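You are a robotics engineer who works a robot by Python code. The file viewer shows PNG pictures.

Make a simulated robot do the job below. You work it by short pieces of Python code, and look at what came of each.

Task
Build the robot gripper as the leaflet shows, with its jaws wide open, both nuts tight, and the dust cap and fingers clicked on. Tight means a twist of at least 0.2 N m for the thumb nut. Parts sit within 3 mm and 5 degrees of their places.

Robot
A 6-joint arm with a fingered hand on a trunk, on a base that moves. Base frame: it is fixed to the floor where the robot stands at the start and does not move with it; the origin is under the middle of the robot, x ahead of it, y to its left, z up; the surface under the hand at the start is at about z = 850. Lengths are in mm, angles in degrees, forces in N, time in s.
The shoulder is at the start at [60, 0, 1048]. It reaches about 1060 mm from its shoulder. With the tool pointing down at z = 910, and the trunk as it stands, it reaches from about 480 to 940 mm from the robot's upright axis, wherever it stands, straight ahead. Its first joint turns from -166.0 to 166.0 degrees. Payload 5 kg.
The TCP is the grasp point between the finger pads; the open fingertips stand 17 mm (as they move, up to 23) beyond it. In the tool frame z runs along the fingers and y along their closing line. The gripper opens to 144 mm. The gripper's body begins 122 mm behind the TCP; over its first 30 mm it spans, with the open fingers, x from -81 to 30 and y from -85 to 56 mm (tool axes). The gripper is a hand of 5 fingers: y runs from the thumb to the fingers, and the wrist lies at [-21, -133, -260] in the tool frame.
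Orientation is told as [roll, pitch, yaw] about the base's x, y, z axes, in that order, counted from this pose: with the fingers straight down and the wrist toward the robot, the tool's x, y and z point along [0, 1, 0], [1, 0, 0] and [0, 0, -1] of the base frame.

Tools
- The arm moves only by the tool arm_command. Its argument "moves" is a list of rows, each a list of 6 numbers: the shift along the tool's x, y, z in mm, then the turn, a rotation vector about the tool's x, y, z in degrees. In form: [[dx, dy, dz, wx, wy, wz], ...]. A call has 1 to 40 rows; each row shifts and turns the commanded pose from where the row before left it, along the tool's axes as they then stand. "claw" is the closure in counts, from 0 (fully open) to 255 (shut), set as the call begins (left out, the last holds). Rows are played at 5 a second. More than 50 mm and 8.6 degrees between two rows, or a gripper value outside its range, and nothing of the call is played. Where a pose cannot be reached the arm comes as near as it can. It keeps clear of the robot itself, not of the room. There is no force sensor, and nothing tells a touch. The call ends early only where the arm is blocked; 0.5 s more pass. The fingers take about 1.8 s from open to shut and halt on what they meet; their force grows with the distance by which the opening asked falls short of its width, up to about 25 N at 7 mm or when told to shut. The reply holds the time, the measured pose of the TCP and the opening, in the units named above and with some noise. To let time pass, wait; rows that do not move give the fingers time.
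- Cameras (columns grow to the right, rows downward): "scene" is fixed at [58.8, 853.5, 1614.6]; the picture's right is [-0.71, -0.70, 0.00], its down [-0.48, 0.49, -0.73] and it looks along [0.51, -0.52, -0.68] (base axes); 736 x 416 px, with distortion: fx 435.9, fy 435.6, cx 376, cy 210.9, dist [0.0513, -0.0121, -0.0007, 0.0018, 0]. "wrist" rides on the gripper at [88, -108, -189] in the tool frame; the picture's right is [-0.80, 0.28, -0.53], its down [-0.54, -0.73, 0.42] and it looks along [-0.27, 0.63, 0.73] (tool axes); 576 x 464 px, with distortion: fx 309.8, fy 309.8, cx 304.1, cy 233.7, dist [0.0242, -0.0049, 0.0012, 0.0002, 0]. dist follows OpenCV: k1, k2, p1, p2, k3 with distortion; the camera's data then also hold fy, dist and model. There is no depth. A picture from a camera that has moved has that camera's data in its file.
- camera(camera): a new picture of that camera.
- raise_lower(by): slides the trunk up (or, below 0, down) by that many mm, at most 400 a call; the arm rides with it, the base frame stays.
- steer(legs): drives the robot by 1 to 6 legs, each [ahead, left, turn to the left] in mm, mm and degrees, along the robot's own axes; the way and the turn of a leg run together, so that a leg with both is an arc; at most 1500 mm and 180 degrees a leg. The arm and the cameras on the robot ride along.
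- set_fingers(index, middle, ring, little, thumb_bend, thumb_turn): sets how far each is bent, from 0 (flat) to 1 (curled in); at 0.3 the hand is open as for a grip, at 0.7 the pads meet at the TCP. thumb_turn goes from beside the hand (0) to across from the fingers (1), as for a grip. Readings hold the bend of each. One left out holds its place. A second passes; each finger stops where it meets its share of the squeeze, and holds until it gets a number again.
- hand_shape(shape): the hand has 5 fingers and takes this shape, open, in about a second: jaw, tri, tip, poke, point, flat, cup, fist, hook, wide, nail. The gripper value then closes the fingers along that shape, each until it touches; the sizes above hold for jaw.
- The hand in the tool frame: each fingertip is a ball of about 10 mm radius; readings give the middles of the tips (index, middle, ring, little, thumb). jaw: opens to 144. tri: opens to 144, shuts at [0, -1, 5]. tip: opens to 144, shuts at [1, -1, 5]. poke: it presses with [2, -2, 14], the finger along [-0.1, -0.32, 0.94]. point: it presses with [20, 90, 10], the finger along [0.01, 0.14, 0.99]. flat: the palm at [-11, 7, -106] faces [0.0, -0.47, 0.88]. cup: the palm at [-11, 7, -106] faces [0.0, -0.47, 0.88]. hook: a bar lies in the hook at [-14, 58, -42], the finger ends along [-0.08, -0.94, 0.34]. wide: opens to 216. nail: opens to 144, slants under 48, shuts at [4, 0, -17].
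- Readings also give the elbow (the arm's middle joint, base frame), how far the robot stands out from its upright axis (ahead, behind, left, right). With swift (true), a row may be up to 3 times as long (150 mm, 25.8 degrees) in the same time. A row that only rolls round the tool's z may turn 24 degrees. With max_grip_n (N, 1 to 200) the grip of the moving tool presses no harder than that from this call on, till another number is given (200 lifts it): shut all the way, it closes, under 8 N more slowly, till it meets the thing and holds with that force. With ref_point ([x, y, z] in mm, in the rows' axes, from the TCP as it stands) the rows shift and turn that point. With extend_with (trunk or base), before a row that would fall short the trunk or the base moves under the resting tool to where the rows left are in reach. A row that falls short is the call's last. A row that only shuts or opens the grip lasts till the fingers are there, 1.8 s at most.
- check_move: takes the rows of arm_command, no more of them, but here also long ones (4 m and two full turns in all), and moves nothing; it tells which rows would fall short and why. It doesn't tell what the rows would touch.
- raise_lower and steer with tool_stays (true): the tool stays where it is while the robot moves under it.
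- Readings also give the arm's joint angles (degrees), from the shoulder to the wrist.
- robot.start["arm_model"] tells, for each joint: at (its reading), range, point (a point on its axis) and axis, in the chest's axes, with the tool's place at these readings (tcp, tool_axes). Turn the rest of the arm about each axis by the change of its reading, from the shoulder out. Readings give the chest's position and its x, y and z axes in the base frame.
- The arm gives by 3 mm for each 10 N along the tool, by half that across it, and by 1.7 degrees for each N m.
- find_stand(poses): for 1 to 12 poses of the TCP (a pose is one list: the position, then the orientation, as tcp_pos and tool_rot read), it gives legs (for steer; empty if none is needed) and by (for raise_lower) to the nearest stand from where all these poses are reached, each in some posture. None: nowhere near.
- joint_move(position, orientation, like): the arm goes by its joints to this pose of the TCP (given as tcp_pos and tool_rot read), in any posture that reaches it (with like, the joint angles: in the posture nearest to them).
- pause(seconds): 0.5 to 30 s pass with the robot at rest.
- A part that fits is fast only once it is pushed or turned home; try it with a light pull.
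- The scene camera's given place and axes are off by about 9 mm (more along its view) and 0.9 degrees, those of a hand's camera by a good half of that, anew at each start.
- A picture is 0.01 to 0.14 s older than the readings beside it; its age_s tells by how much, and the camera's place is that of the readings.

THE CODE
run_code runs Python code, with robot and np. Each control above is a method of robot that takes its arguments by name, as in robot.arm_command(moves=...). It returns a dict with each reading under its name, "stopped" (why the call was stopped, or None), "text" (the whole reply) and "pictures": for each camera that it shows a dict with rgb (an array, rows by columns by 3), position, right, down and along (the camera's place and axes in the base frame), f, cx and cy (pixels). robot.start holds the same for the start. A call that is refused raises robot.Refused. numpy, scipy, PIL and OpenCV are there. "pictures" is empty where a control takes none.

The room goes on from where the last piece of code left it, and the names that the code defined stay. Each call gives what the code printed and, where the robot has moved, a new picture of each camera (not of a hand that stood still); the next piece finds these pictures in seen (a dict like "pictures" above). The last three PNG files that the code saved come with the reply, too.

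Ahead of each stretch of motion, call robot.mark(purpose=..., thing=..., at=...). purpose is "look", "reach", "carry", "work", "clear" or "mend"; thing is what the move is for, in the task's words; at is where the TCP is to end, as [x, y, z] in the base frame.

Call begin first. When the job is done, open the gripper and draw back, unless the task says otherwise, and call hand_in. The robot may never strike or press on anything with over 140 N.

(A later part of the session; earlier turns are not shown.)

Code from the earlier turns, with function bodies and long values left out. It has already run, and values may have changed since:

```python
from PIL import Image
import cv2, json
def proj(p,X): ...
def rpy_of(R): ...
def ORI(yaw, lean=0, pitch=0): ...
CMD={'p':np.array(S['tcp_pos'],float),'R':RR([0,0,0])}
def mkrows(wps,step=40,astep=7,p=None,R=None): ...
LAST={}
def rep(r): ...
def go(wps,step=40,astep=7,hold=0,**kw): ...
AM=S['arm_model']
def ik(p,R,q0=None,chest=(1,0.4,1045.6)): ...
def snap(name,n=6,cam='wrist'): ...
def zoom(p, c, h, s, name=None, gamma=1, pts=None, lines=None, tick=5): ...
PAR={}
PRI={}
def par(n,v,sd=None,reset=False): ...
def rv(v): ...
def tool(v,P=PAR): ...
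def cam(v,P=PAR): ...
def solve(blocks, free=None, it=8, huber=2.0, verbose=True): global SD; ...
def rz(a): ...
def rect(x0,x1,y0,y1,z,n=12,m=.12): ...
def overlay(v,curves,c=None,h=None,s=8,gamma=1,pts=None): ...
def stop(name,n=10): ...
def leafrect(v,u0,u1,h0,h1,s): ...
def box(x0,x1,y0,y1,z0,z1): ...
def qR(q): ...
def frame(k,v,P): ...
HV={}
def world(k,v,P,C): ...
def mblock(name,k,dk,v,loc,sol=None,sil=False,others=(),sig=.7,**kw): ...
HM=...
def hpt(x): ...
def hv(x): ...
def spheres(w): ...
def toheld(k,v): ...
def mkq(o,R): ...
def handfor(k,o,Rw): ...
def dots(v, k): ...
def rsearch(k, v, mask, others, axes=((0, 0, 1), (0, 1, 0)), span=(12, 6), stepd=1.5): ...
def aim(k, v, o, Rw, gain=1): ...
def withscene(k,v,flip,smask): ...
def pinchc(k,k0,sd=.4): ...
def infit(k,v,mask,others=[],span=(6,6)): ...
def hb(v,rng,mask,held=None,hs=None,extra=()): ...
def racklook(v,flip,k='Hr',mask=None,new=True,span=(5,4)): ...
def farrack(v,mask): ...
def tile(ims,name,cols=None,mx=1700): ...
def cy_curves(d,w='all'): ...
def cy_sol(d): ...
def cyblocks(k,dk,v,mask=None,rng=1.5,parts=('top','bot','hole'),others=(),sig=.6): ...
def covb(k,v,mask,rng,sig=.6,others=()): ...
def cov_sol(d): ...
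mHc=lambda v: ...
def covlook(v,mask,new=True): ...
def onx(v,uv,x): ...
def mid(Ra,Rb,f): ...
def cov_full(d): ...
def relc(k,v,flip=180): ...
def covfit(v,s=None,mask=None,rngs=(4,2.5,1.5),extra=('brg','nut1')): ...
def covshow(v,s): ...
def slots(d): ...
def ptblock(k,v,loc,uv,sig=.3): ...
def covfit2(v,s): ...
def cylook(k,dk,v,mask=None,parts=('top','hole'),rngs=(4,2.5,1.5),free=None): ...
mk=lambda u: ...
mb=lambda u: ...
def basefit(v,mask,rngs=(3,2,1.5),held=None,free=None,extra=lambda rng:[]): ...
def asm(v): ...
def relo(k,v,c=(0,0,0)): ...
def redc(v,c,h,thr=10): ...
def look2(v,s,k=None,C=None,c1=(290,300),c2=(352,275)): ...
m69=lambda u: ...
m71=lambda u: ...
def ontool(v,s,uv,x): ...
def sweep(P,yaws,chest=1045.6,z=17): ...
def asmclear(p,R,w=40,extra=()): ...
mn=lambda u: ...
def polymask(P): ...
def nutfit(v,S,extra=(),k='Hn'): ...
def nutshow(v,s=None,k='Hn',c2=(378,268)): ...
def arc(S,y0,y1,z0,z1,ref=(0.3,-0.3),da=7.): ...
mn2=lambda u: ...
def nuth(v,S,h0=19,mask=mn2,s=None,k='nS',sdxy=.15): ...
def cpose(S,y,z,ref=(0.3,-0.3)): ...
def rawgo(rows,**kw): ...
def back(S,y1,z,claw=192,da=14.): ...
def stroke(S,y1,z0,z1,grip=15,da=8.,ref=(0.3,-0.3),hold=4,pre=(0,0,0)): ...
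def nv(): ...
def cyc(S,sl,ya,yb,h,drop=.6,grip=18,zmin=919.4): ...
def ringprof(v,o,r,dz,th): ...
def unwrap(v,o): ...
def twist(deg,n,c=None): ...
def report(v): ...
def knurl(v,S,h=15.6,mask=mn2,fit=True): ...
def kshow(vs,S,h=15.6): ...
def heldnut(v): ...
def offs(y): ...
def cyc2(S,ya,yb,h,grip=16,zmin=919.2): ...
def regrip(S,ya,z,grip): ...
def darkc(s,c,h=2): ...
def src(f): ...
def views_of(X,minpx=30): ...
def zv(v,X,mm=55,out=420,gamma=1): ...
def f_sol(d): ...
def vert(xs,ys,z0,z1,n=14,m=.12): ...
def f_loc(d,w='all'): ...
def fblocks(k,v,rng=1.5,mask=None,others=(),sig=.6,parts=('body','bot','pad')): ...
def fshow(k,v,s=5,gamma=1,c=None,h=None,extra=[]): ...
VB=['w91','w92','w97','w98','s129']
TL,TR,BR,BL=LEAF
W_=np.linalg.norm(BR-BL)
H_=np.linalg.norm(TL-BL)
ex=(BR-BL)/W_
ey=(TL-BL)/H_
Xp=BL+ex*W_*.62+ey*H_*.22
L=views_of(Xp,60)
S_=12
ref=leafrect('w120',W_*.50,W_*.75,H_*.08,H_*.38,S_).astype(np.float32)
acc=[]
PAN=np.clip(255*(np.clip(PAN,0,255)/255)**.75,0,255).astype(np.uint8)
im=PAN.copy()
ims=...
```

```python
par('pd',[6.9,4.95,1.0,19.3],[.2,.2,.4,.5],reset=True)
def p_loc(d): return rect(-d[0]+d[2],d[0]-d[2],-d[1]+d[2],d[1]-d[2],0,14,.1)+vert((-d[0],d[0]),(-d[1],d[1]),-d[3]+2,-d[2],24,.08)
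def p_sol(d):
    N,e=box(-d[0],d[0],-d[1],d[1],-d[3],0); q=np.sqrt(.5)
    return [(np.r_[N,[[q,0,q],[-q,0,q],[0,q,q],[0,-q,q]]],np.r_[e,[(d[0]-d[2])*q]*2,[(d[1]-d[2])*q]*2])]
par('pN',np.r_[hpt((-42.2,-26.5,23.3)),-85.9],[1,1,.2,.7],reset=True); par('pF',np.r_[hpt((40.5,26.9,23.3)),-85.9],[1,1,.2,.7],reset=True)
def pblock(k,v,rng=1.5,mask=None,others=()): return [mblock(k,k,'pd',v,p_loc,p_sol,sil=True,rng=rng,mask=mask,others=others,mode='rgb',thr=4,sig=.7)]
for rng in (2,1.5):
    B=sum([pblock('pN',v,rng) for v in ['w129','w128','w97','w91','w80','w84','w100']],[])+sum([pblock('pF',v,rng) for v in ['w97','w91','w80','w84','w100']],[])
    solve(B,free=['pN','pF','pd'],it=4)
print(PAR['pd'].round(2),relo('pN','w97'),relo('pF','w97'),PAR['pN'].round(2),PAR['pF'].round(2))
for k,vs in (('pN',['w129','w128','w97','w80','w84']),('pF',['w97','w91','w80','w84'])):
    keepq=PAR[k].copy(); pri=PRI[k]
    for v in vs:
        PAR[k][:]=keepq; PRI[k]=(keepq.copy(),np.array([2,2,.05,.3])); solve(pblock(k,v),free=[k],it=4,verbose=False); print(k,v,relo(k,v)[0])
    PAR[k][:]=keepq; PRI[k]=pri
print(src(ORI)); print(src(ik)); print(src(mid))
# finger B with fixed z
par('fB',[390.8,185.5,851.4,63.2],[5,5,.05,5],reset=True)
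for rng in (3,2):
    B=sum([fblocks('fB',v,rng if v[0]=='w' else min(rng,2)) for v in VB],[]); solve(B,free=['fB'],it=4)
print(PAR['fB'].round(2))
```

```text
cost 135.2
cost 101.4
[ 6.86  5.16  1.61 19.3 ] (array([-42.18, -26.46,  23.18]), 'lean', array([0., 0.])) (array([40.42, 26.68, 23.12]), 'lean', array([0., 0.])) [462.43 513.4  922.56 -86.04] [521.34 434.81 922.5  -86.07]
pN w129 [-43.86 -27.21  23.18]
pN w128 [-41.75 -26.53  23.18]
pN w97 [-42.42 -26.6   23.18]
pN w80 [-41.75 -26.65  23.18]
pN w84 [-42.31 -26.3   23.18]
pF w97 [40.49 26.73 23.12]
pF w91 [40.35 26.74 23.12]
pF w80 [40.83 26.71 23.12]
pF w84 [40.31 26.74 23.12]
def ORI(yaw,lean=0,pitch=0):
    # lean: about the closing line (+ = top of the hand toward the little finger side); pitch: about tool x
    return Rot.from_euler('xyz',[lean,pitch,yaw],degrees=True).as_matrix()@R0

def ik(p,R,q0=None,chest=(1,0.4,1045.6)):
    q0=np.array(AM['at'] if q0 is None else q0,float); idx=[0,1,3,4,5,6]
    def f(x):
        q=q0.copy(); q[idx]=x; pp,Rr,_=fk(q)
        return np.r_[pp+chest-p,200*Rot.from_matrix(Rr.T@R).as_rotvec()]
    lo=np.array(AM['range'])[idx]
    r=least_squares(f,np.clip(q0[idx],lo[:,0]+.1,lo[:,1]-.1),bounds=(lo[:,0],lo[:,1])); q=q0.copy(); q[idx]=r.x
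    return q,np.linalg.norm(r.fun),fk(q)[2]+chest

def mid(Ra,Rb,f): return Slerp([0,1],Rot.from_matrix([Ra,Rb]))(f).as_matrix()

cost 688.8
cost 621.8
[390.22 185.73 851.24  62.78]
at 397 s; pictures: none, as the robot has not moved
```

```python
def fpt(k,loc): return PAR[k][:3]+qR(PAR[k])@np.array(loc,float)
PB=fpt('fB',(0,-26,16.3)); print(PB)
def jpath(wps,chest,q=None,p=None,R=None,pr=True):
    rows,_,_=mkrows(wps,25,6,p=p,R=R); p=CMD['p'].copy() if p is None else np.array(p,float); R=CMD['R'].copy() if R is None else R
    q=np.array(LAST['r']['joint angles']) if q is None else q; qs=[q]; em=0
    for r in rows:
        p=p+R@r[:3]; R=R@rv(r[3:]); q,e,pts=ik(p,R,q,(1,.4,chest)); qs.append(q); em=max(em,e)
    qs=np.array(qs)
    if pr: print('err',round(em,1),'end',q.round(),'min|q5|',abs(qs[:,5]).min().round(),'maxstep',abs(np.diff(qs[1:],axis=0)).max(0).round() if len(qs)>2 else '')
    return q
print(AM['range'])
RB=ORI(62.8); RF=ORI(94.1); RA=ORI(21.5,9); RN=ORI(94.1,9)
PA=fpt('fA',(0,-16.5,18))
for ch in (1020.5,945):
    print('chest',ch)
    q=jpath([(np.r_[PB[:2],975],RB)],1020.5)
    q=jpath([(PB,RB)],ch,q,np.r_[PB[:2],975+ch-1020.5],RB)
    q=jpath([(np.r_[PB[:2],900],RB),(np.r_[490,370,960],mid(RB,RF,.8)),(np.r_[PAR['pF'][:2],950],RF),(np.r_[PAR['pF'][:2],924],RF)],ch,q,PB,RB)
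    q=jpath([(np.r_[PAR['pF'][:2],990],RF),(np.r_[PA[:2],960],RA),(PA,RA)],ch,q,np.r_[PAR['pF'][:2],924],RF)
    q=jpath([(np.r_[PA[:2],1000],RA),(np.r_[PAR['pN'][:2],1000],RN),(np.r_[PAR['pN'][:2],924],RN)],ch,q,PA,RA)
    q=jpath([(np.r_[PAR['pN'][:2],1000],RN),((577,118,960),ORI(4)),((577,118,867),ORI(4))],ch,q,np.r_[PAR['pN'][:2],924],RN)
    q=jpath([((577,118,960),ORI(4)),((492,473,1000),ORI(4)),((492,473,925),ORI(4))],ch,q,(577,118,867),ORI(4))
```

```text
[413.34084968 173.83784896 867.53510486]
[[-164.0, 164.0], [-84.0, 118.0], [0.0, 0.0], [2.0, 147.0], [-164.0, 164.0], [-164.0, 164.0], [-172.0, 172.0]]
chest 1020.5
err 0.0 end [ -8. -19.   0. 133.  24.  58. -92.] min|q5| 31.0 maxstep [ 5.  5.  0.  6. 10.  6. 16.]
err 0.0 end [  -8.   -9.    0.  141.   43.   43. -107.] min|q5| 43.0 maxstep [0. 3. 0. 2. 5. 3. 4.]
err 0.0 end [ -32.   26.    0.   89.   24.   63. -101.] min|q5| 43.0 maxstep [3. 4. 0. 5. 3. 3. 3.]
err 0.0 end [-28.  22.   0. 104.   7.  19.  -5.] min|q5| 19.0 maxstep [ 1.  2.  0.  2.  6.  4. 11.]
err 0.0 end [-39.  31.   0.  82.  23.  68. -91.] min|q5| 19.0 maxstep [1. 2. 0. 3. 5. 4. 9.]
err 0.0 end [-13.   4.   0. 128. -28.  15.  27.] min|q5| 15.0 maxstep [2. 4. 0. 6. 6. 5. 9.]
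err 0.0 end [-56.  19.   0.  99. -56.  53.  63.] min|q5| 15.0 maxstep [4. 2. 0. 4. 5. 4. 6.]
chest 945
err 0.0 end [ -8. -19.   0. 133.  24.  58. -92.] min|q5| 31.0 maxstep [ 5.  5.  0.  6. 10.  6. 16.]
err 0.0 end [ -8. -16.   0. 136.  29.  53. -95.] min|q5| 53.0 maxstep [0. 1. 0. 1. 2. 2. 2.]
err 0.0 end [-32.  23.   0.  83.  18.  72. -97.] min|q5| 53.0 maxstep [3. 4. 0. 5. 2. 3. 2.]
err 0.0 end [-28.  17.   0. 100.  -0.  30.  -3.] min|q5| 30.0 maxstep [1. 1. 0. 3. 5. 4. 9.]
err 0.0 end [-39.  28.   0.  76.  17.  76. -87.] min|q5| 30.0 maxstep [1. 2. 0. 3. 4. 4. 8.]
err 0.0 end [-13.  -3.   0. 123. -20.  27.  12.] min|q5| 27.0 maxstep [2. 4. 0. 6. 4. 5. 7.]
err 0.0 end [-56.  16.   0.  93. -53.  62.  53.] min|q5| 27.0 maxstep [4. 3. 0. 4. 4. 4. 5.]
at 397 s; pictures: none, as the robot has not moved
```

```python
robot.mark(purpose='reach',thing='finger',at=[float(x) for x in PB.round(1)])
go([(np.r_[PB[:2],972],RB)],step=40,astep=7)
r=robot.raise_lower(by=-75); rep(r); CMD['p'][2]-=75
print(r['chest position'],r['tcp_pos'],r['tool_rot'])
v=nv(); stop(v); print(v)
Image.fromarray(fshow('fB',v,5,c=(260,290),h=(130,110))).save('a.png')
```

```text
t 400.3 stop None tcp [413.9, 173.9, 975.6] [0.2, 0.2, 62.8] cmd [413.3 173.8 972. ] [-0.   0.  62.8] w 41.0 J [-8.4, -18.3, 0.0, 132.6, 24.4, 58.1, -91.9]
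t 401.8 stop None tcp [414.4, 175.3, 901.0] [0.1, 0.1, 62.8] cmd [413.3 173.8 972. ] [-0.   0.  62.8] w 41.0 J [-8.4, -18.4, 0.0, 132.7, 24.5, 58.0, -92.1]
[0.1, 0.4, 948.2] [414.4, 175.3, 901.0] [0.1, 0.1, 62.8]
w130 t [415.59 174.25 899.59] [ 0.1  -0.02 62.74] read-cmd [1.1 1.5 4. ] cam-cmd [3.3 0.7 3.8] tips [0.7, 30.4, 6.4] [-0.3, -29.6, 4.4]
w130
at 402 s; pictures: scene, wrist, a.png
```

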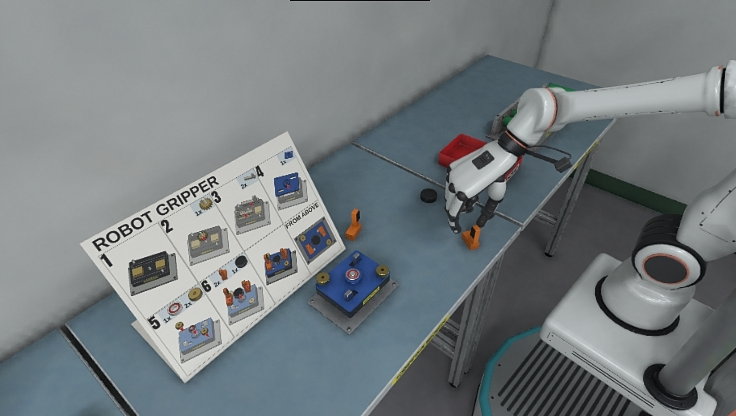

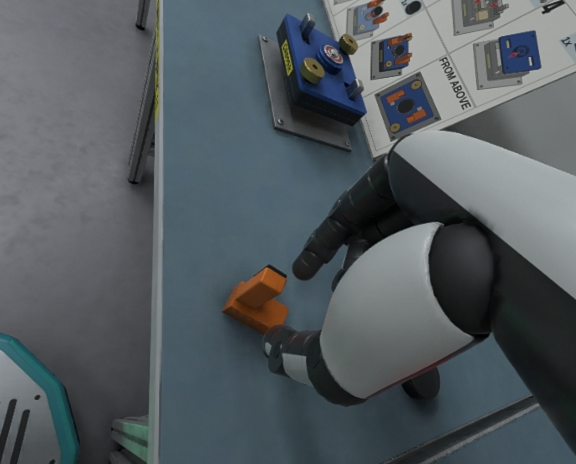

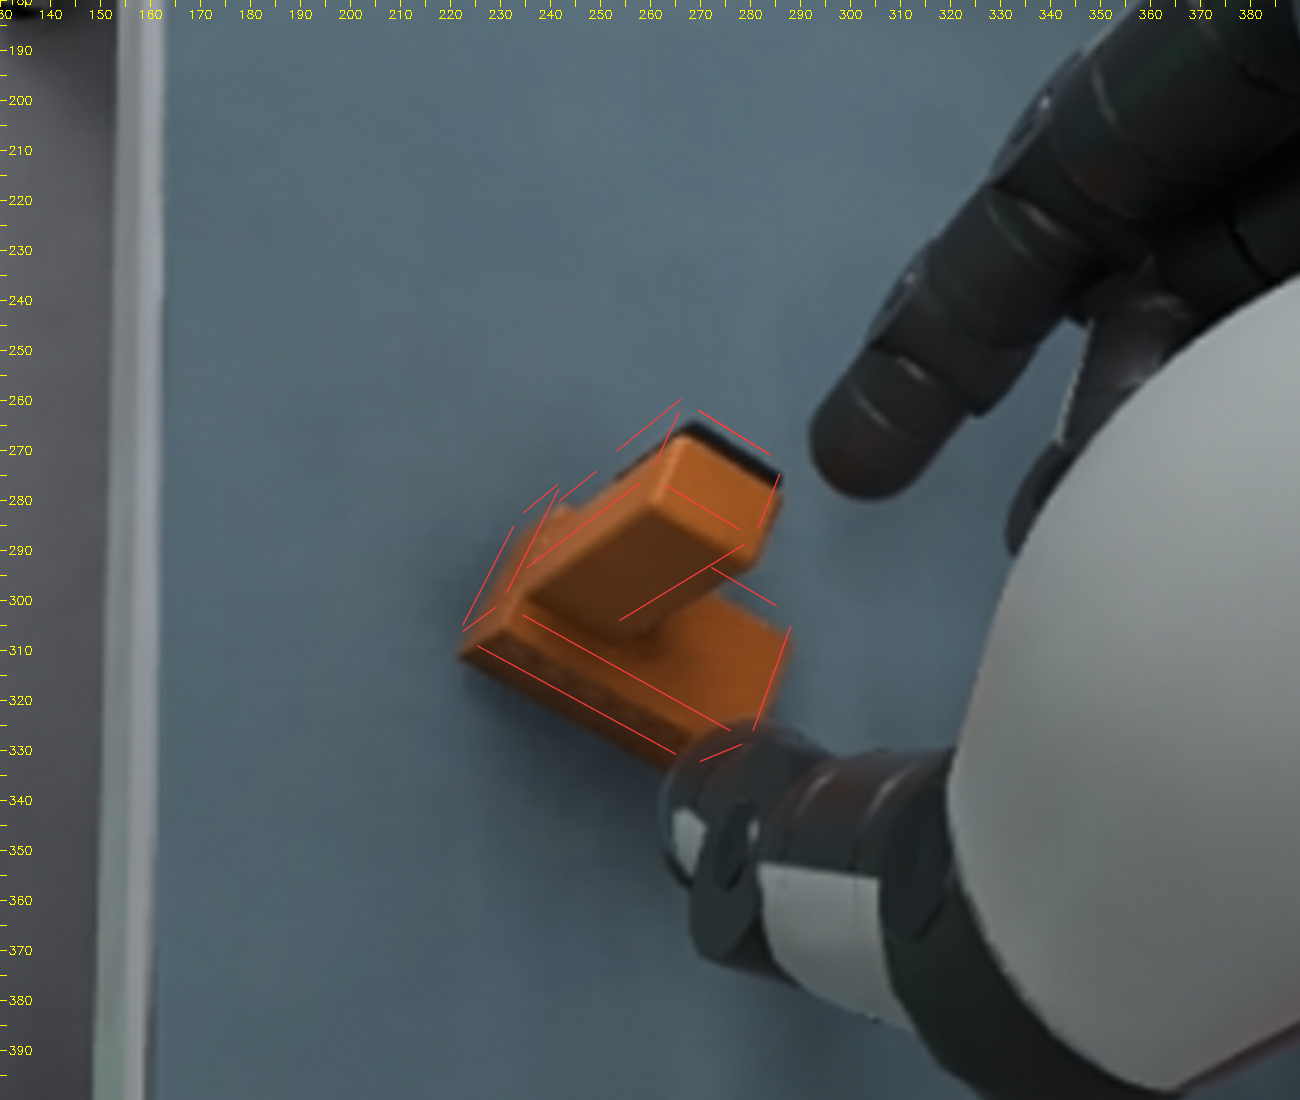

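```python
mk130=HM['tipn']
par('fB',[389.5,183,851.4,62.8],[5,5,.3,5],reset=True)
basefit('w130',mk130)
for rng in (4,2.5,1.5):
    B=fblocks('fB','w130',rng,mk130); solve(B,free=['fB'],it=4)
print(PAR['fB'].round(2))
B=fblocks('fB','w130',1.5,mk130)+basefit('w130',mk130,rngs=(1.5,)); solve(B,free=['fB','d_w130'],it=4)
print(PAR['fB'].round(2),PAR['d_w130'].round(2),tool('w130')[0].round(2)); report('w130')
tile([fshow('fB','w130',8),overlay('w130',asm('w130'),s=5)],'a.png')
```

```text
w130 d [-0.12  0.54  0.14  0.04  0.03  0.  ] tool [415.47 174.79 899.73]
cost 143.4
cost 112.9
cost 79.9
[390.03 182.41 850.92  63.09]
w130 d [-0.54  0.42  0.1   0.03 -0.06  0.03] tool [415.05 174.66 899.69]
cost 112.0
[389.62 181.99 851.02  62.92] [-0.78 -0.04  0.86 -0.06 -0.04  0.03] [414.81 174.21 900.46]
  in tool axes: fit-cmd [-1.13  1.   -3.46] yaw lag [ 0.04  0.02 -0.03] tips [0.7, 30.4, 6.4] [-0.3, -29.6, 4.4]
at 402 s; pictures: a.png
```

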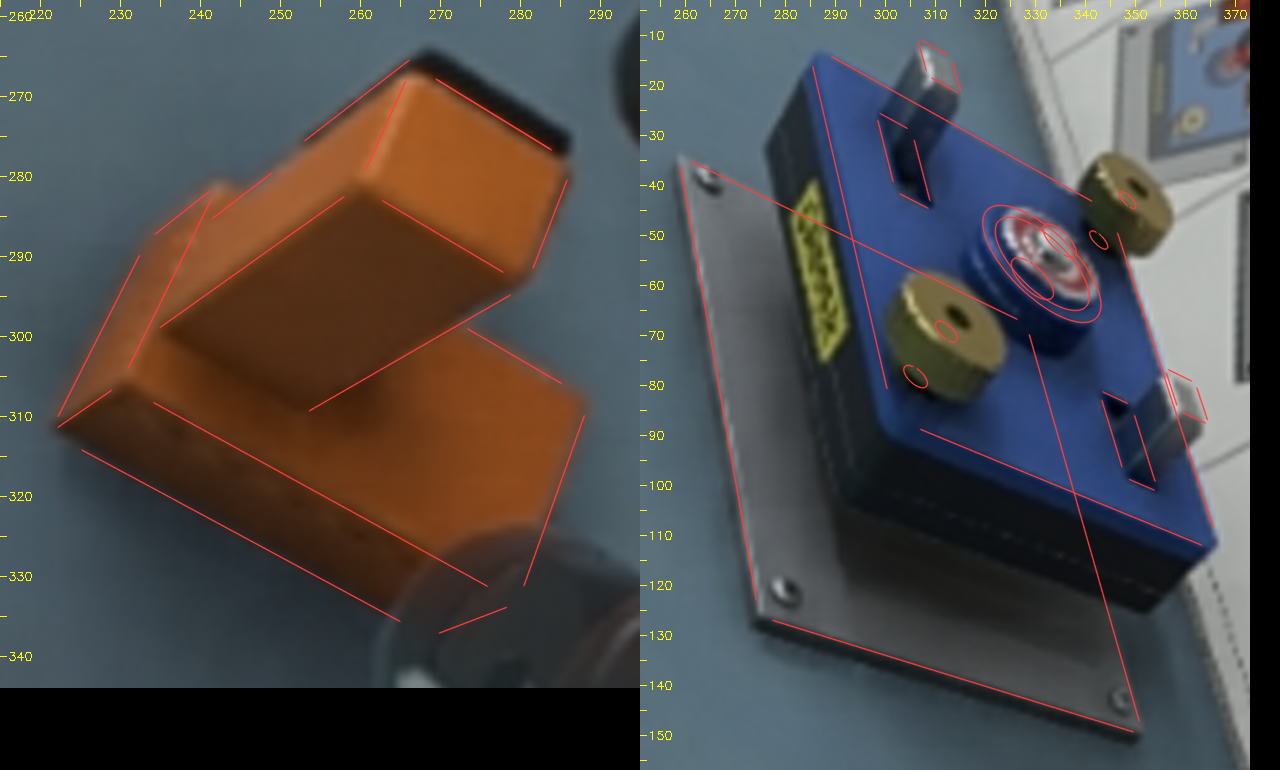

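```python
RB=ORI(62.9); tgt=fpt('fB',(0,-25.5,16.7))-RB@np.array([.5,-.6,0])
t,Rt=tool('w130'); pc=CMD['p']+(tgt-t); print(tgt,pc)
robot.mark(purpose='reach',thing='finger',at=[float(x) for x in tgt.round(1)])
go([(pc+[0,0,14],RB,12),(pc,RB,7)],hold=1)
v=nv(); stop(v)
for rng in (3,2,1.5):
    B=fblocks('fB',v,rng,mk130); solve(B,free=['d_'+v],it=4,verbose=False)
t,Rt=tool(v); print('tool',t.round(2),'in finger',(qR(PAR['fB']).T@(t-PAR['fB'][:3])).round(2)); report(v)
tile([fshow('fB',v,6,c=(275,290),h=(80,70))],'a.png')
```

```text
[413.03768596 170.68944977 867.71660563] [411.56981143 170.32078562 864.26099778]
t 402.9 stop None tcp [411.2, 171.1, 868.6] [0.2, 0.2, 62.8] cmd [411.6 170.3 864.3] [ 0.   0.  62.9] w 41.0 J [-7.8, -16.5, 0.0, 136.1, 28.8, 53.9, -96.0]
w131 t [413.1  170.53 867.01] [ 0.01  0.06 62.76] read-cmd [-0.4  0.8  4.3] cam-cmd [2.6 0.8 3.9] tips [0.7, 30.4, 6.4] [-0.3, -29.6, 4.4]
tool [412.04 170.21 868.  ] in finger [ -0.28 -25.33  16.98]
  in tool axes: fit-cmd [-0.47  0.11 -3.74] yaw lag [-0.08  0.12 -0.13] tips [0.7, 30.4, 6.4] [-0.3, -29.6, 4.4]
at 403 s; pictures: scene, wrist, a.png
```

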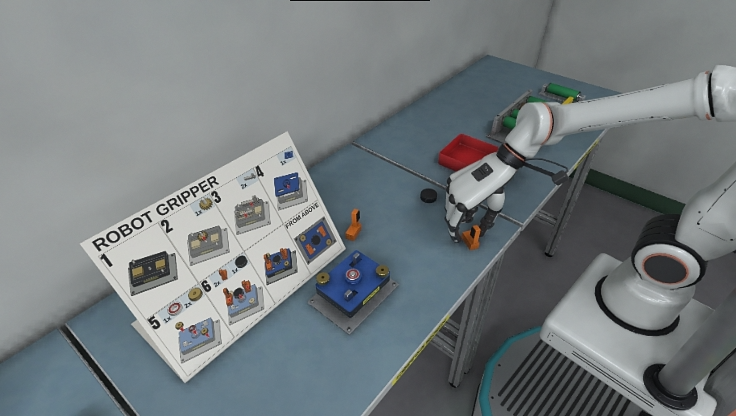

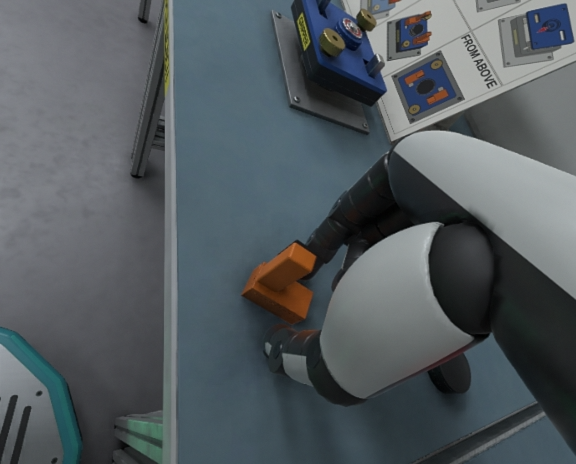

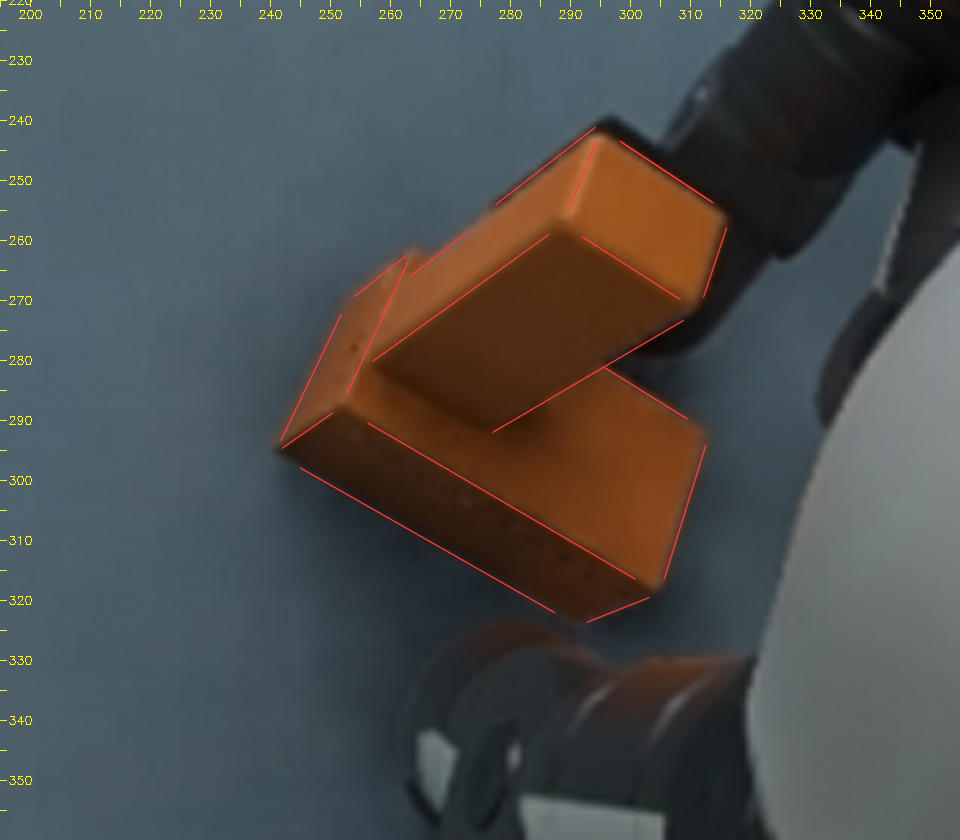

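```python
go([],hold=6,claw=255,max_grip_n=25)
v=nv(); stop(v); print(LAST['r']['fingertips'])
PAR['d_'+v][:]=PAR['d_w131']
o,R_=toheld('fB',v); par('Hf',mkq(o,R_),[3,3,3,5,5,5],reset=True); print(PAR['Hf'].round(2))
Image.fromarray(fshow('Hf',v,6,c=(275,290),h=(80,70),gamma=.7)).save('a.png')
```

```text
t 405.3 stop None tcp [411.2, 171.2, 869.0] [0.1, 0.2, 62.7] cmd [411.6 170.3 864.3] [ 0.   0.  62.9] w 18.6 J [-7.8, -16.6, 0.0, 136.1, 28.9, 53.8, -96.0]
w132 t [413.13 170.61 867.3 ] [-0.04  0.   62.73] read-cmd [-0.4  0.9  4.7] cam-cmd [2.6 0.9 4.4] tips [0.0, 16.0, 5.1] [-0.1, -21.3, 2.2]
[[0.0, 16.0, 5.1], [-11.4, -4.1, -81.0], [-36.1, -7.4, -92.1], [-52.4, -7.9, -99.3], [-0.1, -21.3, 2.2]]
[  0.14  25.35 -17.22   0.18   0.13  -0.06]
at 405 s; pictures: scene, wrist, a.png
```

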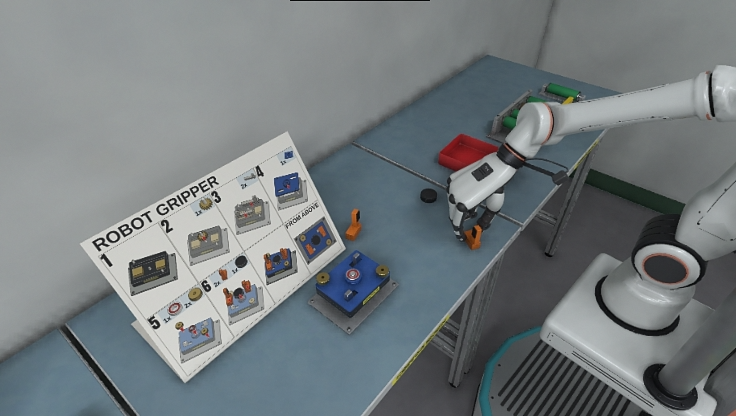

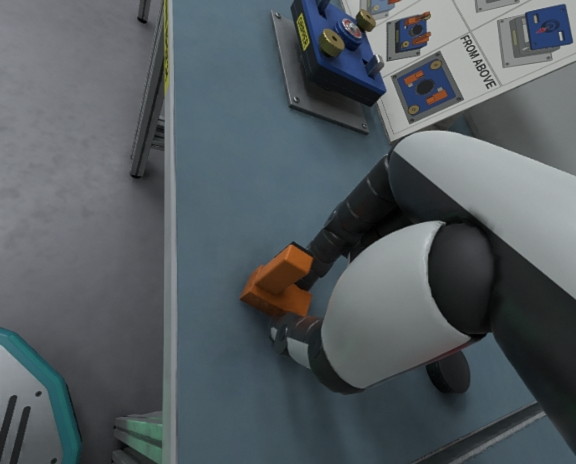

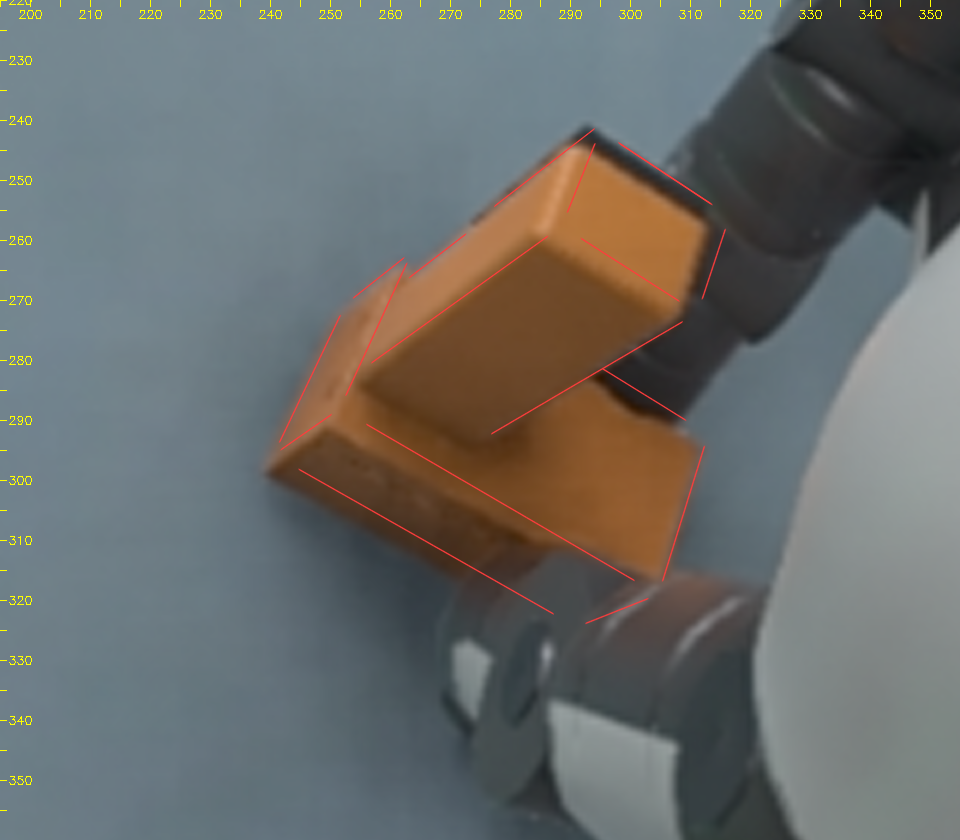

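```python
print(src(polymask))
hp=np.array([(576,175),(470,135),(410,128),(388,150),(350,185),(322,222),(304,245),(318,255),(314,274),(296,284),(311,293),(316,300),(310,314),(288,309),(272,314),(265,330),(270,352),(335,398),(365,398),(490,338),(560,464),(576,464)],float)
hp2=np.array([(576,175),(470,135),(410,128),(388,150),(350,185),(322,222),(308,243),(318,254),(330,262),(322,312),(305,313),(288,308),(272,314),(265,330),(270,352),(335,398),(365,398),(490,338),(560,464),(576,464)],np.float32)
HM['fB']=lambda u: cv2.pointPolygonTest(hp2,(float(u[0]),float(u[1])),False)<0
def ffit(k,v,mask,rngs=(3,2,1.5),free=None):
    for rng in rngs:
        B=fblocks(k,v,rng,mask); solve(B,free=free or [k],it=4,verbose=False)
    print(k,PAR[k].round(2),'sd',SD[k].round(2) if k in SD else ''); return B
ffit('Hf','w132',HM['fB']); im0=fshow('Hf','w132',6,c=(275,285),h=(60,55),gamma=.7)
# target: finger frame so that its socket (0,-26.5) is over the far post
def ftarget(post,yaw,zb):
    Rw=rz(yaw); return np.r_[PAR[post][:2],zb]-Rw@np.array([0,-26.5,0]),Rw
o,Rw=ftarget('pF',94.0,922.7+14); p1,R1=handfor('Hf',o,Rw); print(p1,rpy_of(R1)); print(asmclear(p1-[0,0,29],R1,22))
```

```text
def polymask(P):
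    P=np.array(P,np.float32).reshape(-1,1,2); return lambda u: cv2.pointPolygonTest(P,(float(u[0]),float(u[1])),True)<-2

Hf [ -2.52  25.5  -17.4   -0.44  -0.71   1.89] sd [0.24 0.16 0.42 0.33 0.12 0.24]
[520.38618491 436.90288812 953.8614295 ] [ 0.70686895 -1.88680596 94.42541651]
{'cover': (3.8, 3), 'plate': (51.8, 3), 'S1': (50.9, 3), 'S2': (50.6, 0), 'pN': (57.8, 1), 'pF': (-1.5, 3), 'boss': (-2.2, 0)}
at 405 s; pictures: none, as the robot has not moved
```

```python
RF=ORI(94.3); o,Rw=ftarget('pF',94.0,922.7+13); p1,R1=handfor('Hf',o,Rw); pc=p1-[.5,0,3.2]
robot.mark(purpose='carry',thing='finger',at=[float(x) for x in (p1-[0,0,28]).round(1)])
p0=CMD['p'].copy()
go([(p0+[0,0,12],RB,12),(p0+[3,8,42],mid(RB,RF,.05),32),(np.array([455,280,950.]),mid(RB,RF,.5),40),(np.array([505,400,962.]),mid(RB,RF,.95),40),(pc+[-2,-5,7],RF,25),(pc,RF,9)],hold=2)
v=nv(); stop(v); print(v)
basefit(v,HM['fB'],held=('Hf',f_sol(PAR['fd'])),extra=lambda rng:pblock('pN',v,rng,HM['fB'])); report(v)
Image.fromarray(fshow('Hf',v,5,c=(265,260),h=(150,130),gamma=.8,extra=asm(v))).save('a.png')
```

```text
t 409.0 stop None tcp [520.2, 434.7, 951.2] [0.4, 0.0, 94.1] cmd [519.9 436.9 949.7] [ 0.  -0.  94.3] w 18.5 J [-31.6, 21.9, 0.0, 80.4, 15.5, 75.5, -96.2]
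w133 t [522.1  435.48 950.31] [ 0.21 -0.05 94.11] read-cmd [ 0.3 -2.2  1.5] cam-cmd [ 3.9 -1.2  0.4] tips [0.0, 16.0, 5.1] [-0.1, -21.3, 2.2]
w133
w133 d [-0.52  0.72 -0.56 -0.05 -0.08  0.09] tool [521.59 436.2  949.75]
  in tool axes: fit-cmd [-1.65 -0.82 -0.09] yaw lag [ 0.13  0.01 -0.09] tips [0.0, 16.0, 5.1] [-0.1, -21.3, 2.2]
at 409 s; pictures: scene, wrist, a.png
```

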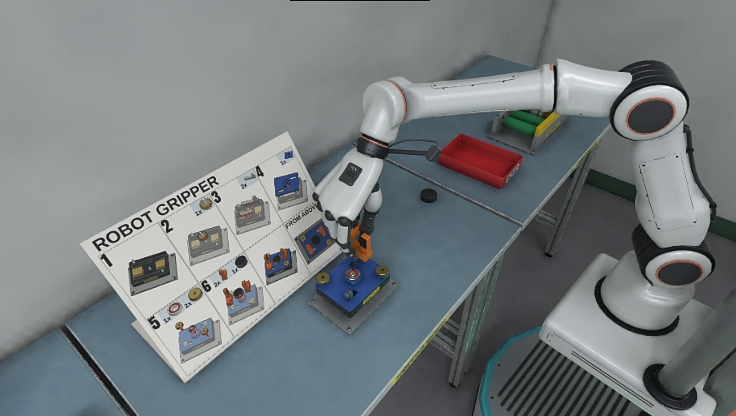

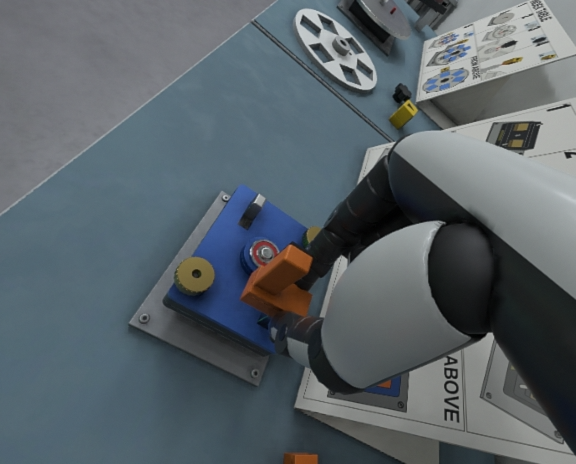

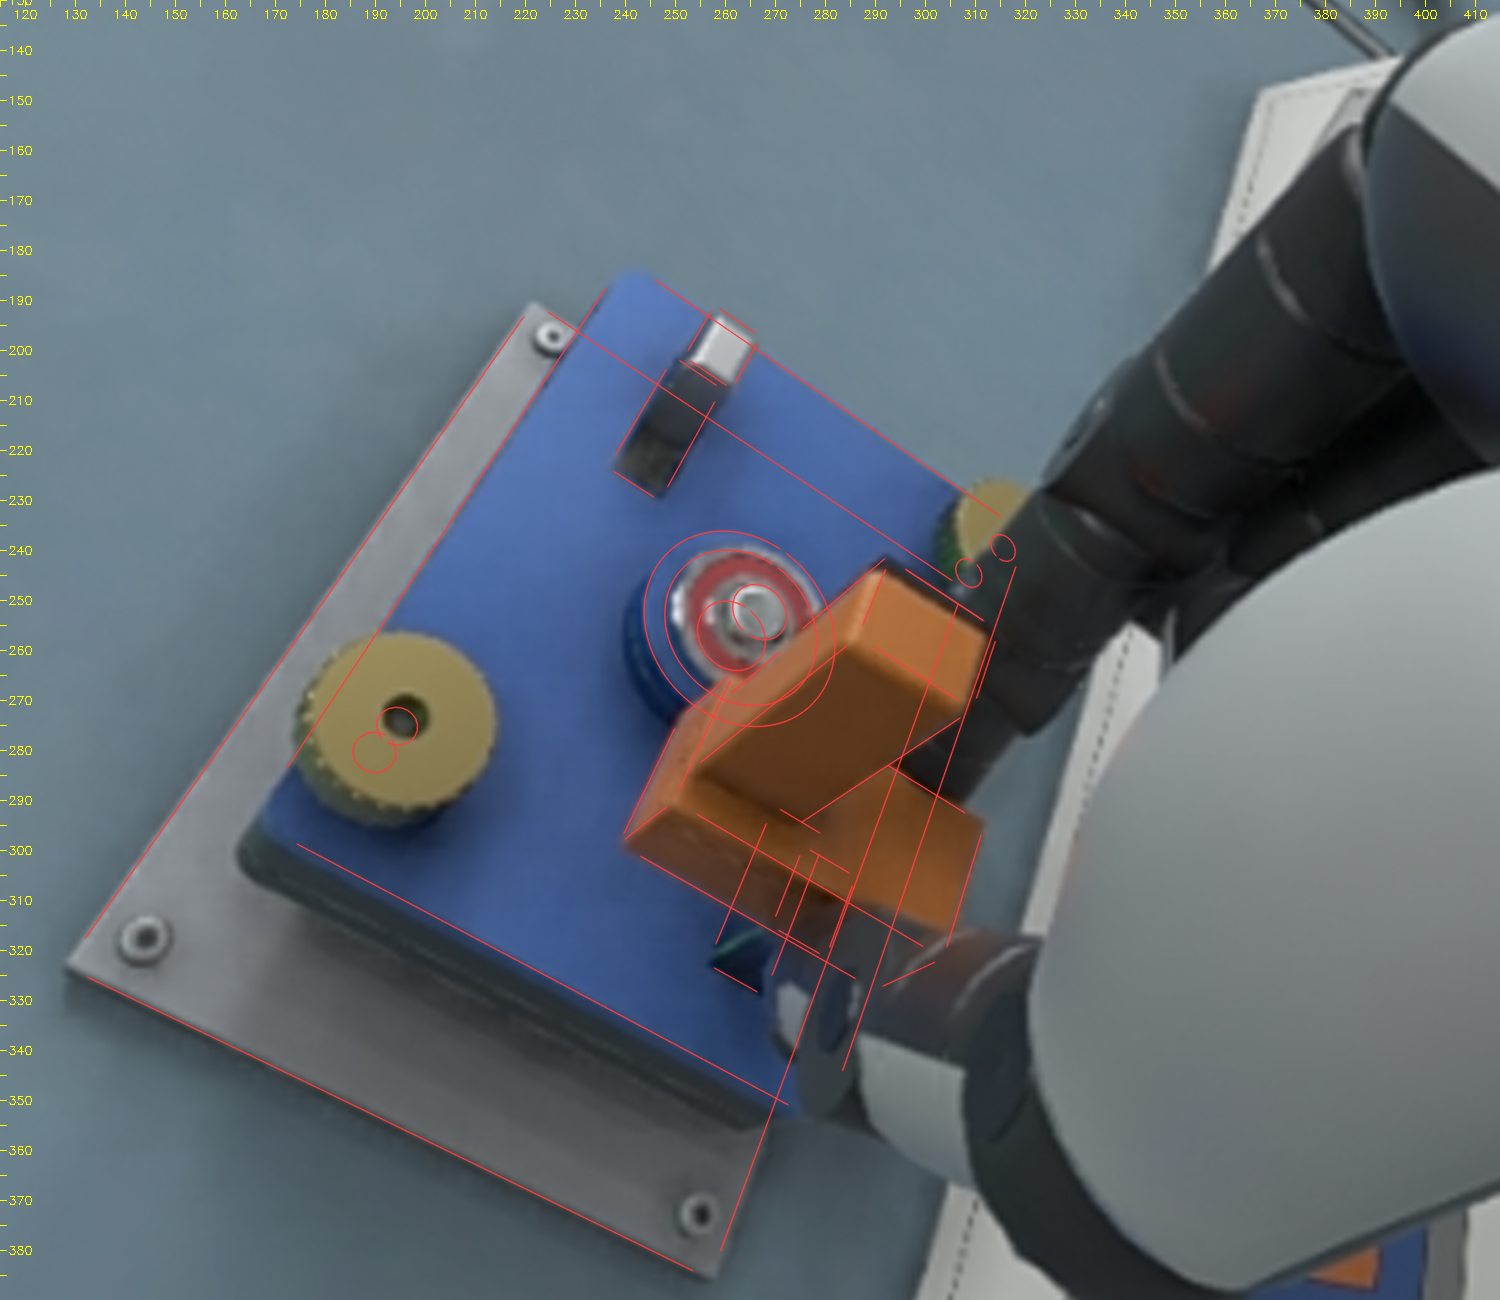

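```python
snap('s133',8,'scene'); HV['s133']='w133'
par('Hf',[-2.6,25.4,-17.2,0,0,0],[.6,1.5,.7,3,3,3],reset=False)
ffit('Hf','w133',HM['fB'],(2,1.5,1.2))
def sock(k,v,post):
    o,Rw=frame(k,v,PAR); Rh_=rz(PAR['hou'][3]); s=o+Rw@np.array([0,-26.5,0]); d=Rh_.T@(s-PAR[post][:3]); q=mkq(o,Rh_.T@Rw)
    yaw=(q[3]+90)%180-90
    print(v,'socket - post top (housing axes)',d.round(2),'bottom over cover',round(s[2]-903.4,2),'yaw',round(yaw,2),'lean x,y',np.degrees((Rh_.T@Rw[:,2])[:2]).round(2)); return d
sock('Hf','w133','pF')
keep=PAR['Hf'].copy()
B=fblocks('Hf','w133',1.2,HM['fB'])+fblocks('Hf','w132',1.2,HM['fB']); solve(B,free=['Hf'],it=4); print(PAR['Hf'].round(2)); sock('Hf','w133','pF')
tile([fshow('Hf','w133',8,c=(275,285),h=(50,50),gamma=.7),fshow('Hf','s133',10,c=(358,262),h=(40,40),gamma=.7,extra=asm('s133'))],'a.png')
```

```text
Hf [ -2.34  25.39 -17.4   -0.35  -1.77  -0.15] sd [0.2  0.14 0.35 0.31 0.11 0.19]
w133 socket - post top (housing axes) [ 1.14  1.42 10.67] bottom over cover 29.77 yaw -0.25 lean x,y [ 0.14 -1.64]
cost 107.0
[ -2.29  25.41 -17.49  -0.28  -1.59  -0.06]
w133 socket - post top (housing axes) [ 1.05  1.39 10.49] bottom over cover 29.59 yaw -0.17 lean x,y [ 0.05 -1.46]
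at 409 s; pictures: a.png
```

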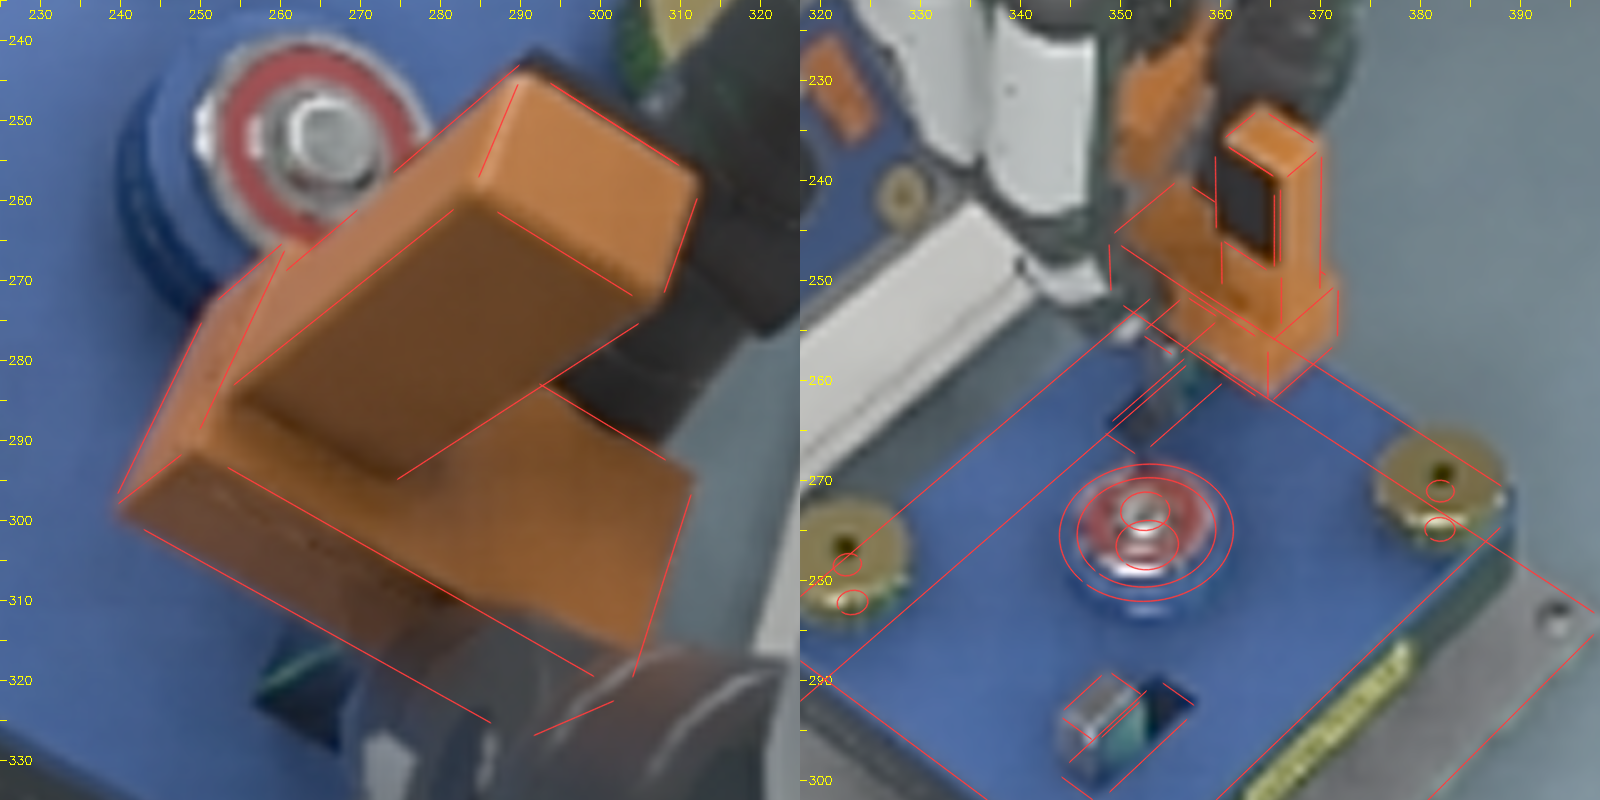

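```python
PAR['Hf'][:]=(PAR['Hf']+keep)/2
o,Rw=ftarget('pF',94.0,PAR['pF'][2]+2.2); pc,Rc=aim('Hf','w133',o,Rw); print(pc,rpy_of(Rc))
go([(pc+[0,0,3.5],Rc,6),(pc,Rc,4)],hold=2)
def flook(post,mask,other='pN',k='Hf',extra=lambda v,rng:[]):
    v=nv(); stop(v)
    PAR['d_'+v][:]=PAR['d_w%d'%(int(v[1:])-1)]
    basefit(v,mask,held=(k,f_sol(PAR['fd'])),extra=lambda rng:(pblock(other,v,rng,mask) if other else [])+extra(v,rng)); report(v)
    ffit(k,v,mask,(3,2,1.3)); sock(k,v,post); return v
v=flook('pF',HM['fB'])
Image.fromarray(fshow('Hf',v,5,c=(245,270),h=(130,120),gamma=.8,extra=asm(v)[:12])).save('a.png')
```

```text
[518.85082575 437.9532154  941.29964673] [ 1.55048456  0.09087558 94.41128622]
t 409.8 stop None tcp [520.4, 436.6, 943.6] [1.8, 0.1, 94.3] cmd [518.9 438.  941.3] [ 1.6  0.1 94.4] w 17.3 J [-31.6, 23.2, 0.0, 79.5, 15.6, 76.6, -96.1]
w134 t [521.03 437.06 942.95] [ 1.79 -0.01 94.19] read-cmd [ 1.5 -1.4  2.3] cam-cmd [ 2.6 -0.4  2.7] tips [0.0, 16.0, 5.1] [-0.2, -19.7, 3.0]
w134 d [-0.32  1.49  0.07 -0.02 -0.11  0.06] tool [520.71 438.56 943.03]
  in tool axes: fit-cmd [-1.85  0.46 -1.78] yaw lag [ 0.13 -0.07 -0.16] tips [0.0, 16.0, 5.1] [-0.2, -19.7, 3.0]
Hf [ -2.11  25.47 -17.32  -0.75  -2.03   0.3 ] sd [0.2  0.13 0.35 0.31 0.11 0.19]
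w134 socket - post top (housing axes) [-1.32  0.17  4.13] bottom over cover 23.23 yaw -0.59 lean x,y [-0.33 -0.35]
at 410 s; pictures: scene, wrist, a.png
```

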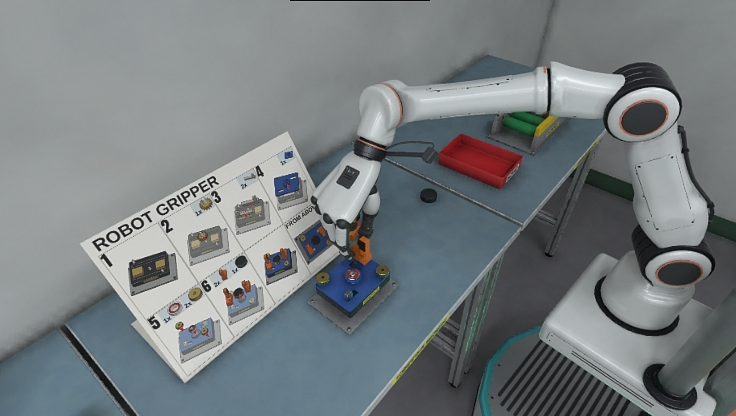

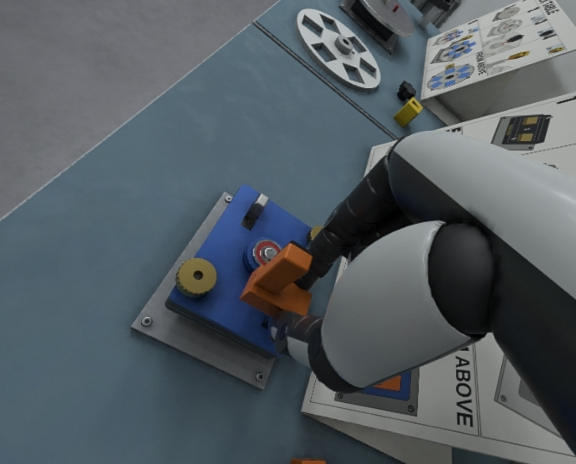

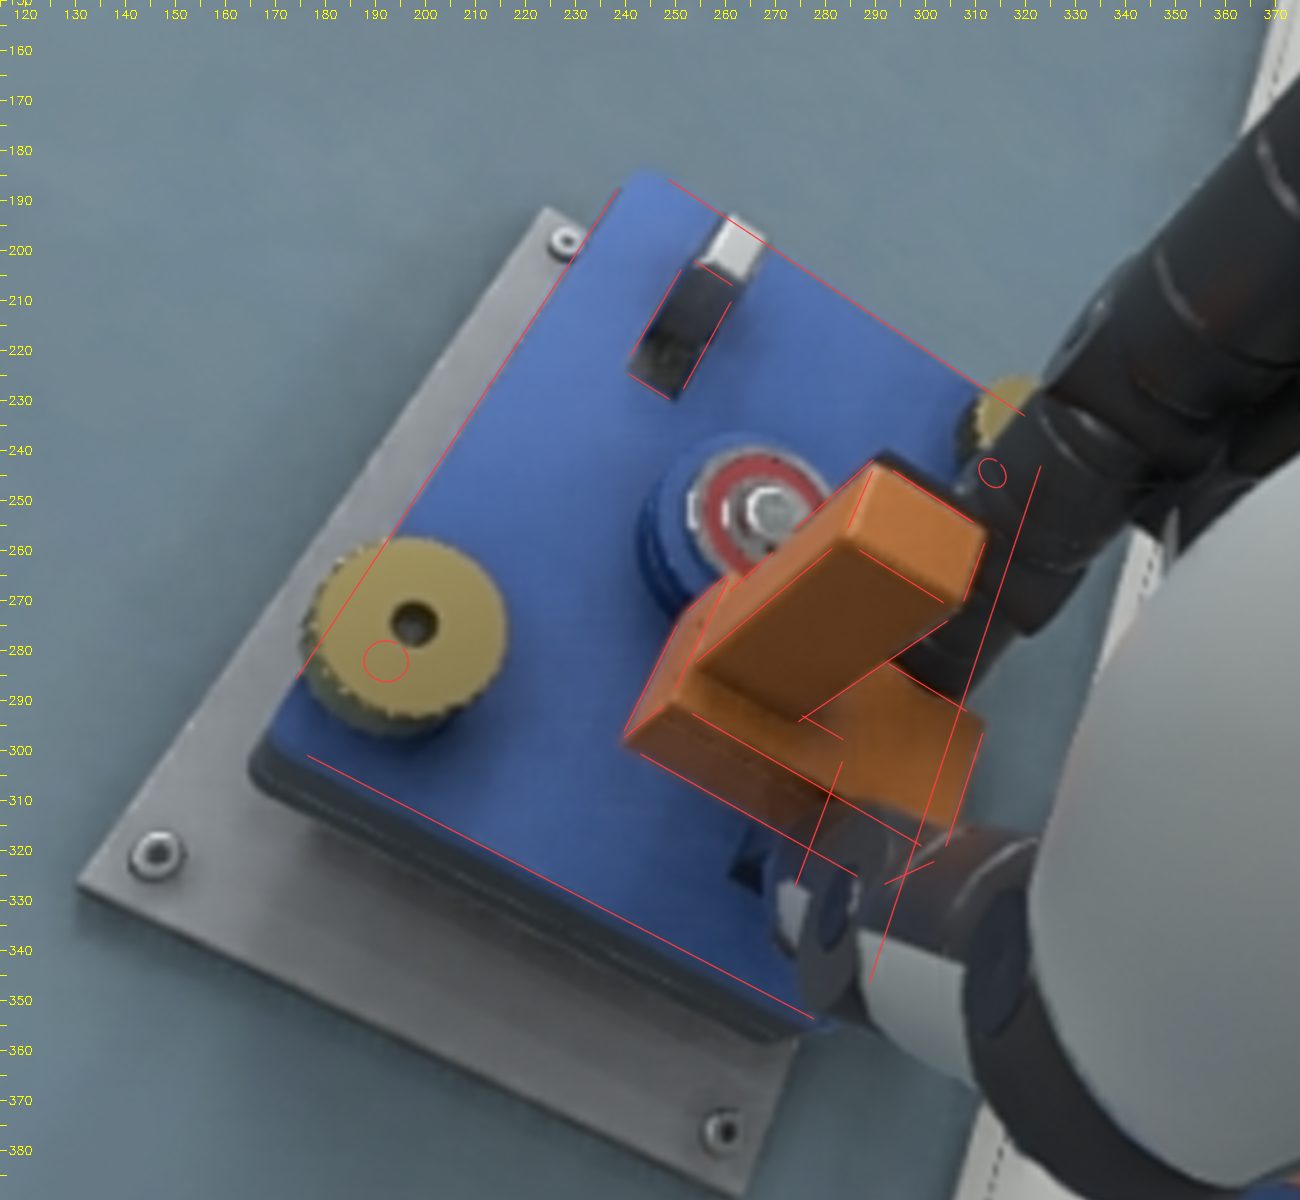

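```python
robot.mark(purpose='work',thing='finger',at=[520.8,437.2,924.5])
p0=CMD['p'].copy(); Rc=rz(.4)@CMD['R']; d=hv((1.1,-.1,0))
go([(p0+d+[0,0,-2],Rc,3),(p0+d+[0,0,-8.5],Rc,3.3)],hold=2)
v=flook('pF',HM['fB'])
Image.fromarray(fshow('Hf',v,5,c=(245,270),h=(130,120),gamma=.8,extra=asm(v)[:12])).save('a.png')
```

```text
t 410.9 stop None tcp [519.6, 437.9, 935.6] [1.9, 0.1, 94.8] cmd [518.8 436.8 932.8] [ 1.6  0.1 94.8] w 17.2 J [-31.5, 23.5, 0.0, 80.2, 16.0, 76.1, -97.0]
w135 t [520.6  436.96 934.68] [ 1.93  0.1  94.67] read-cmd [0.8 1.1 2.8] cam-cmd [2.1 0.2 2.9] tips [0.0, 16.0, 5.1] [-0.2, -19.7, 3.0]
w135 d [-0.51  0.42 -0.36 -0.02 -0.12  0.06] tool [520.08 437.38 934.32]
  in tool axes: fit-cmd [-1.25  0.43 -1.56] yaw lag [ 0.26  0.05 -0.08] tips [0.0, 16.0, 5.1] [-0.2, -19.7, 3.0]
Hf [ -2.64  25.58 -17.05  -0.64  -2.26   0.72] sd [0.2  0.13 0.35 0.31 0.11 0.19]
w135 socket - post top (housing axes) [ 0.31 -0.64 -4.19] bottom over cover 14.91 yaw 0.0 lean x,y [-0.85 -0.46]
at 411 s; pictures: scene, wrist, a.png
```

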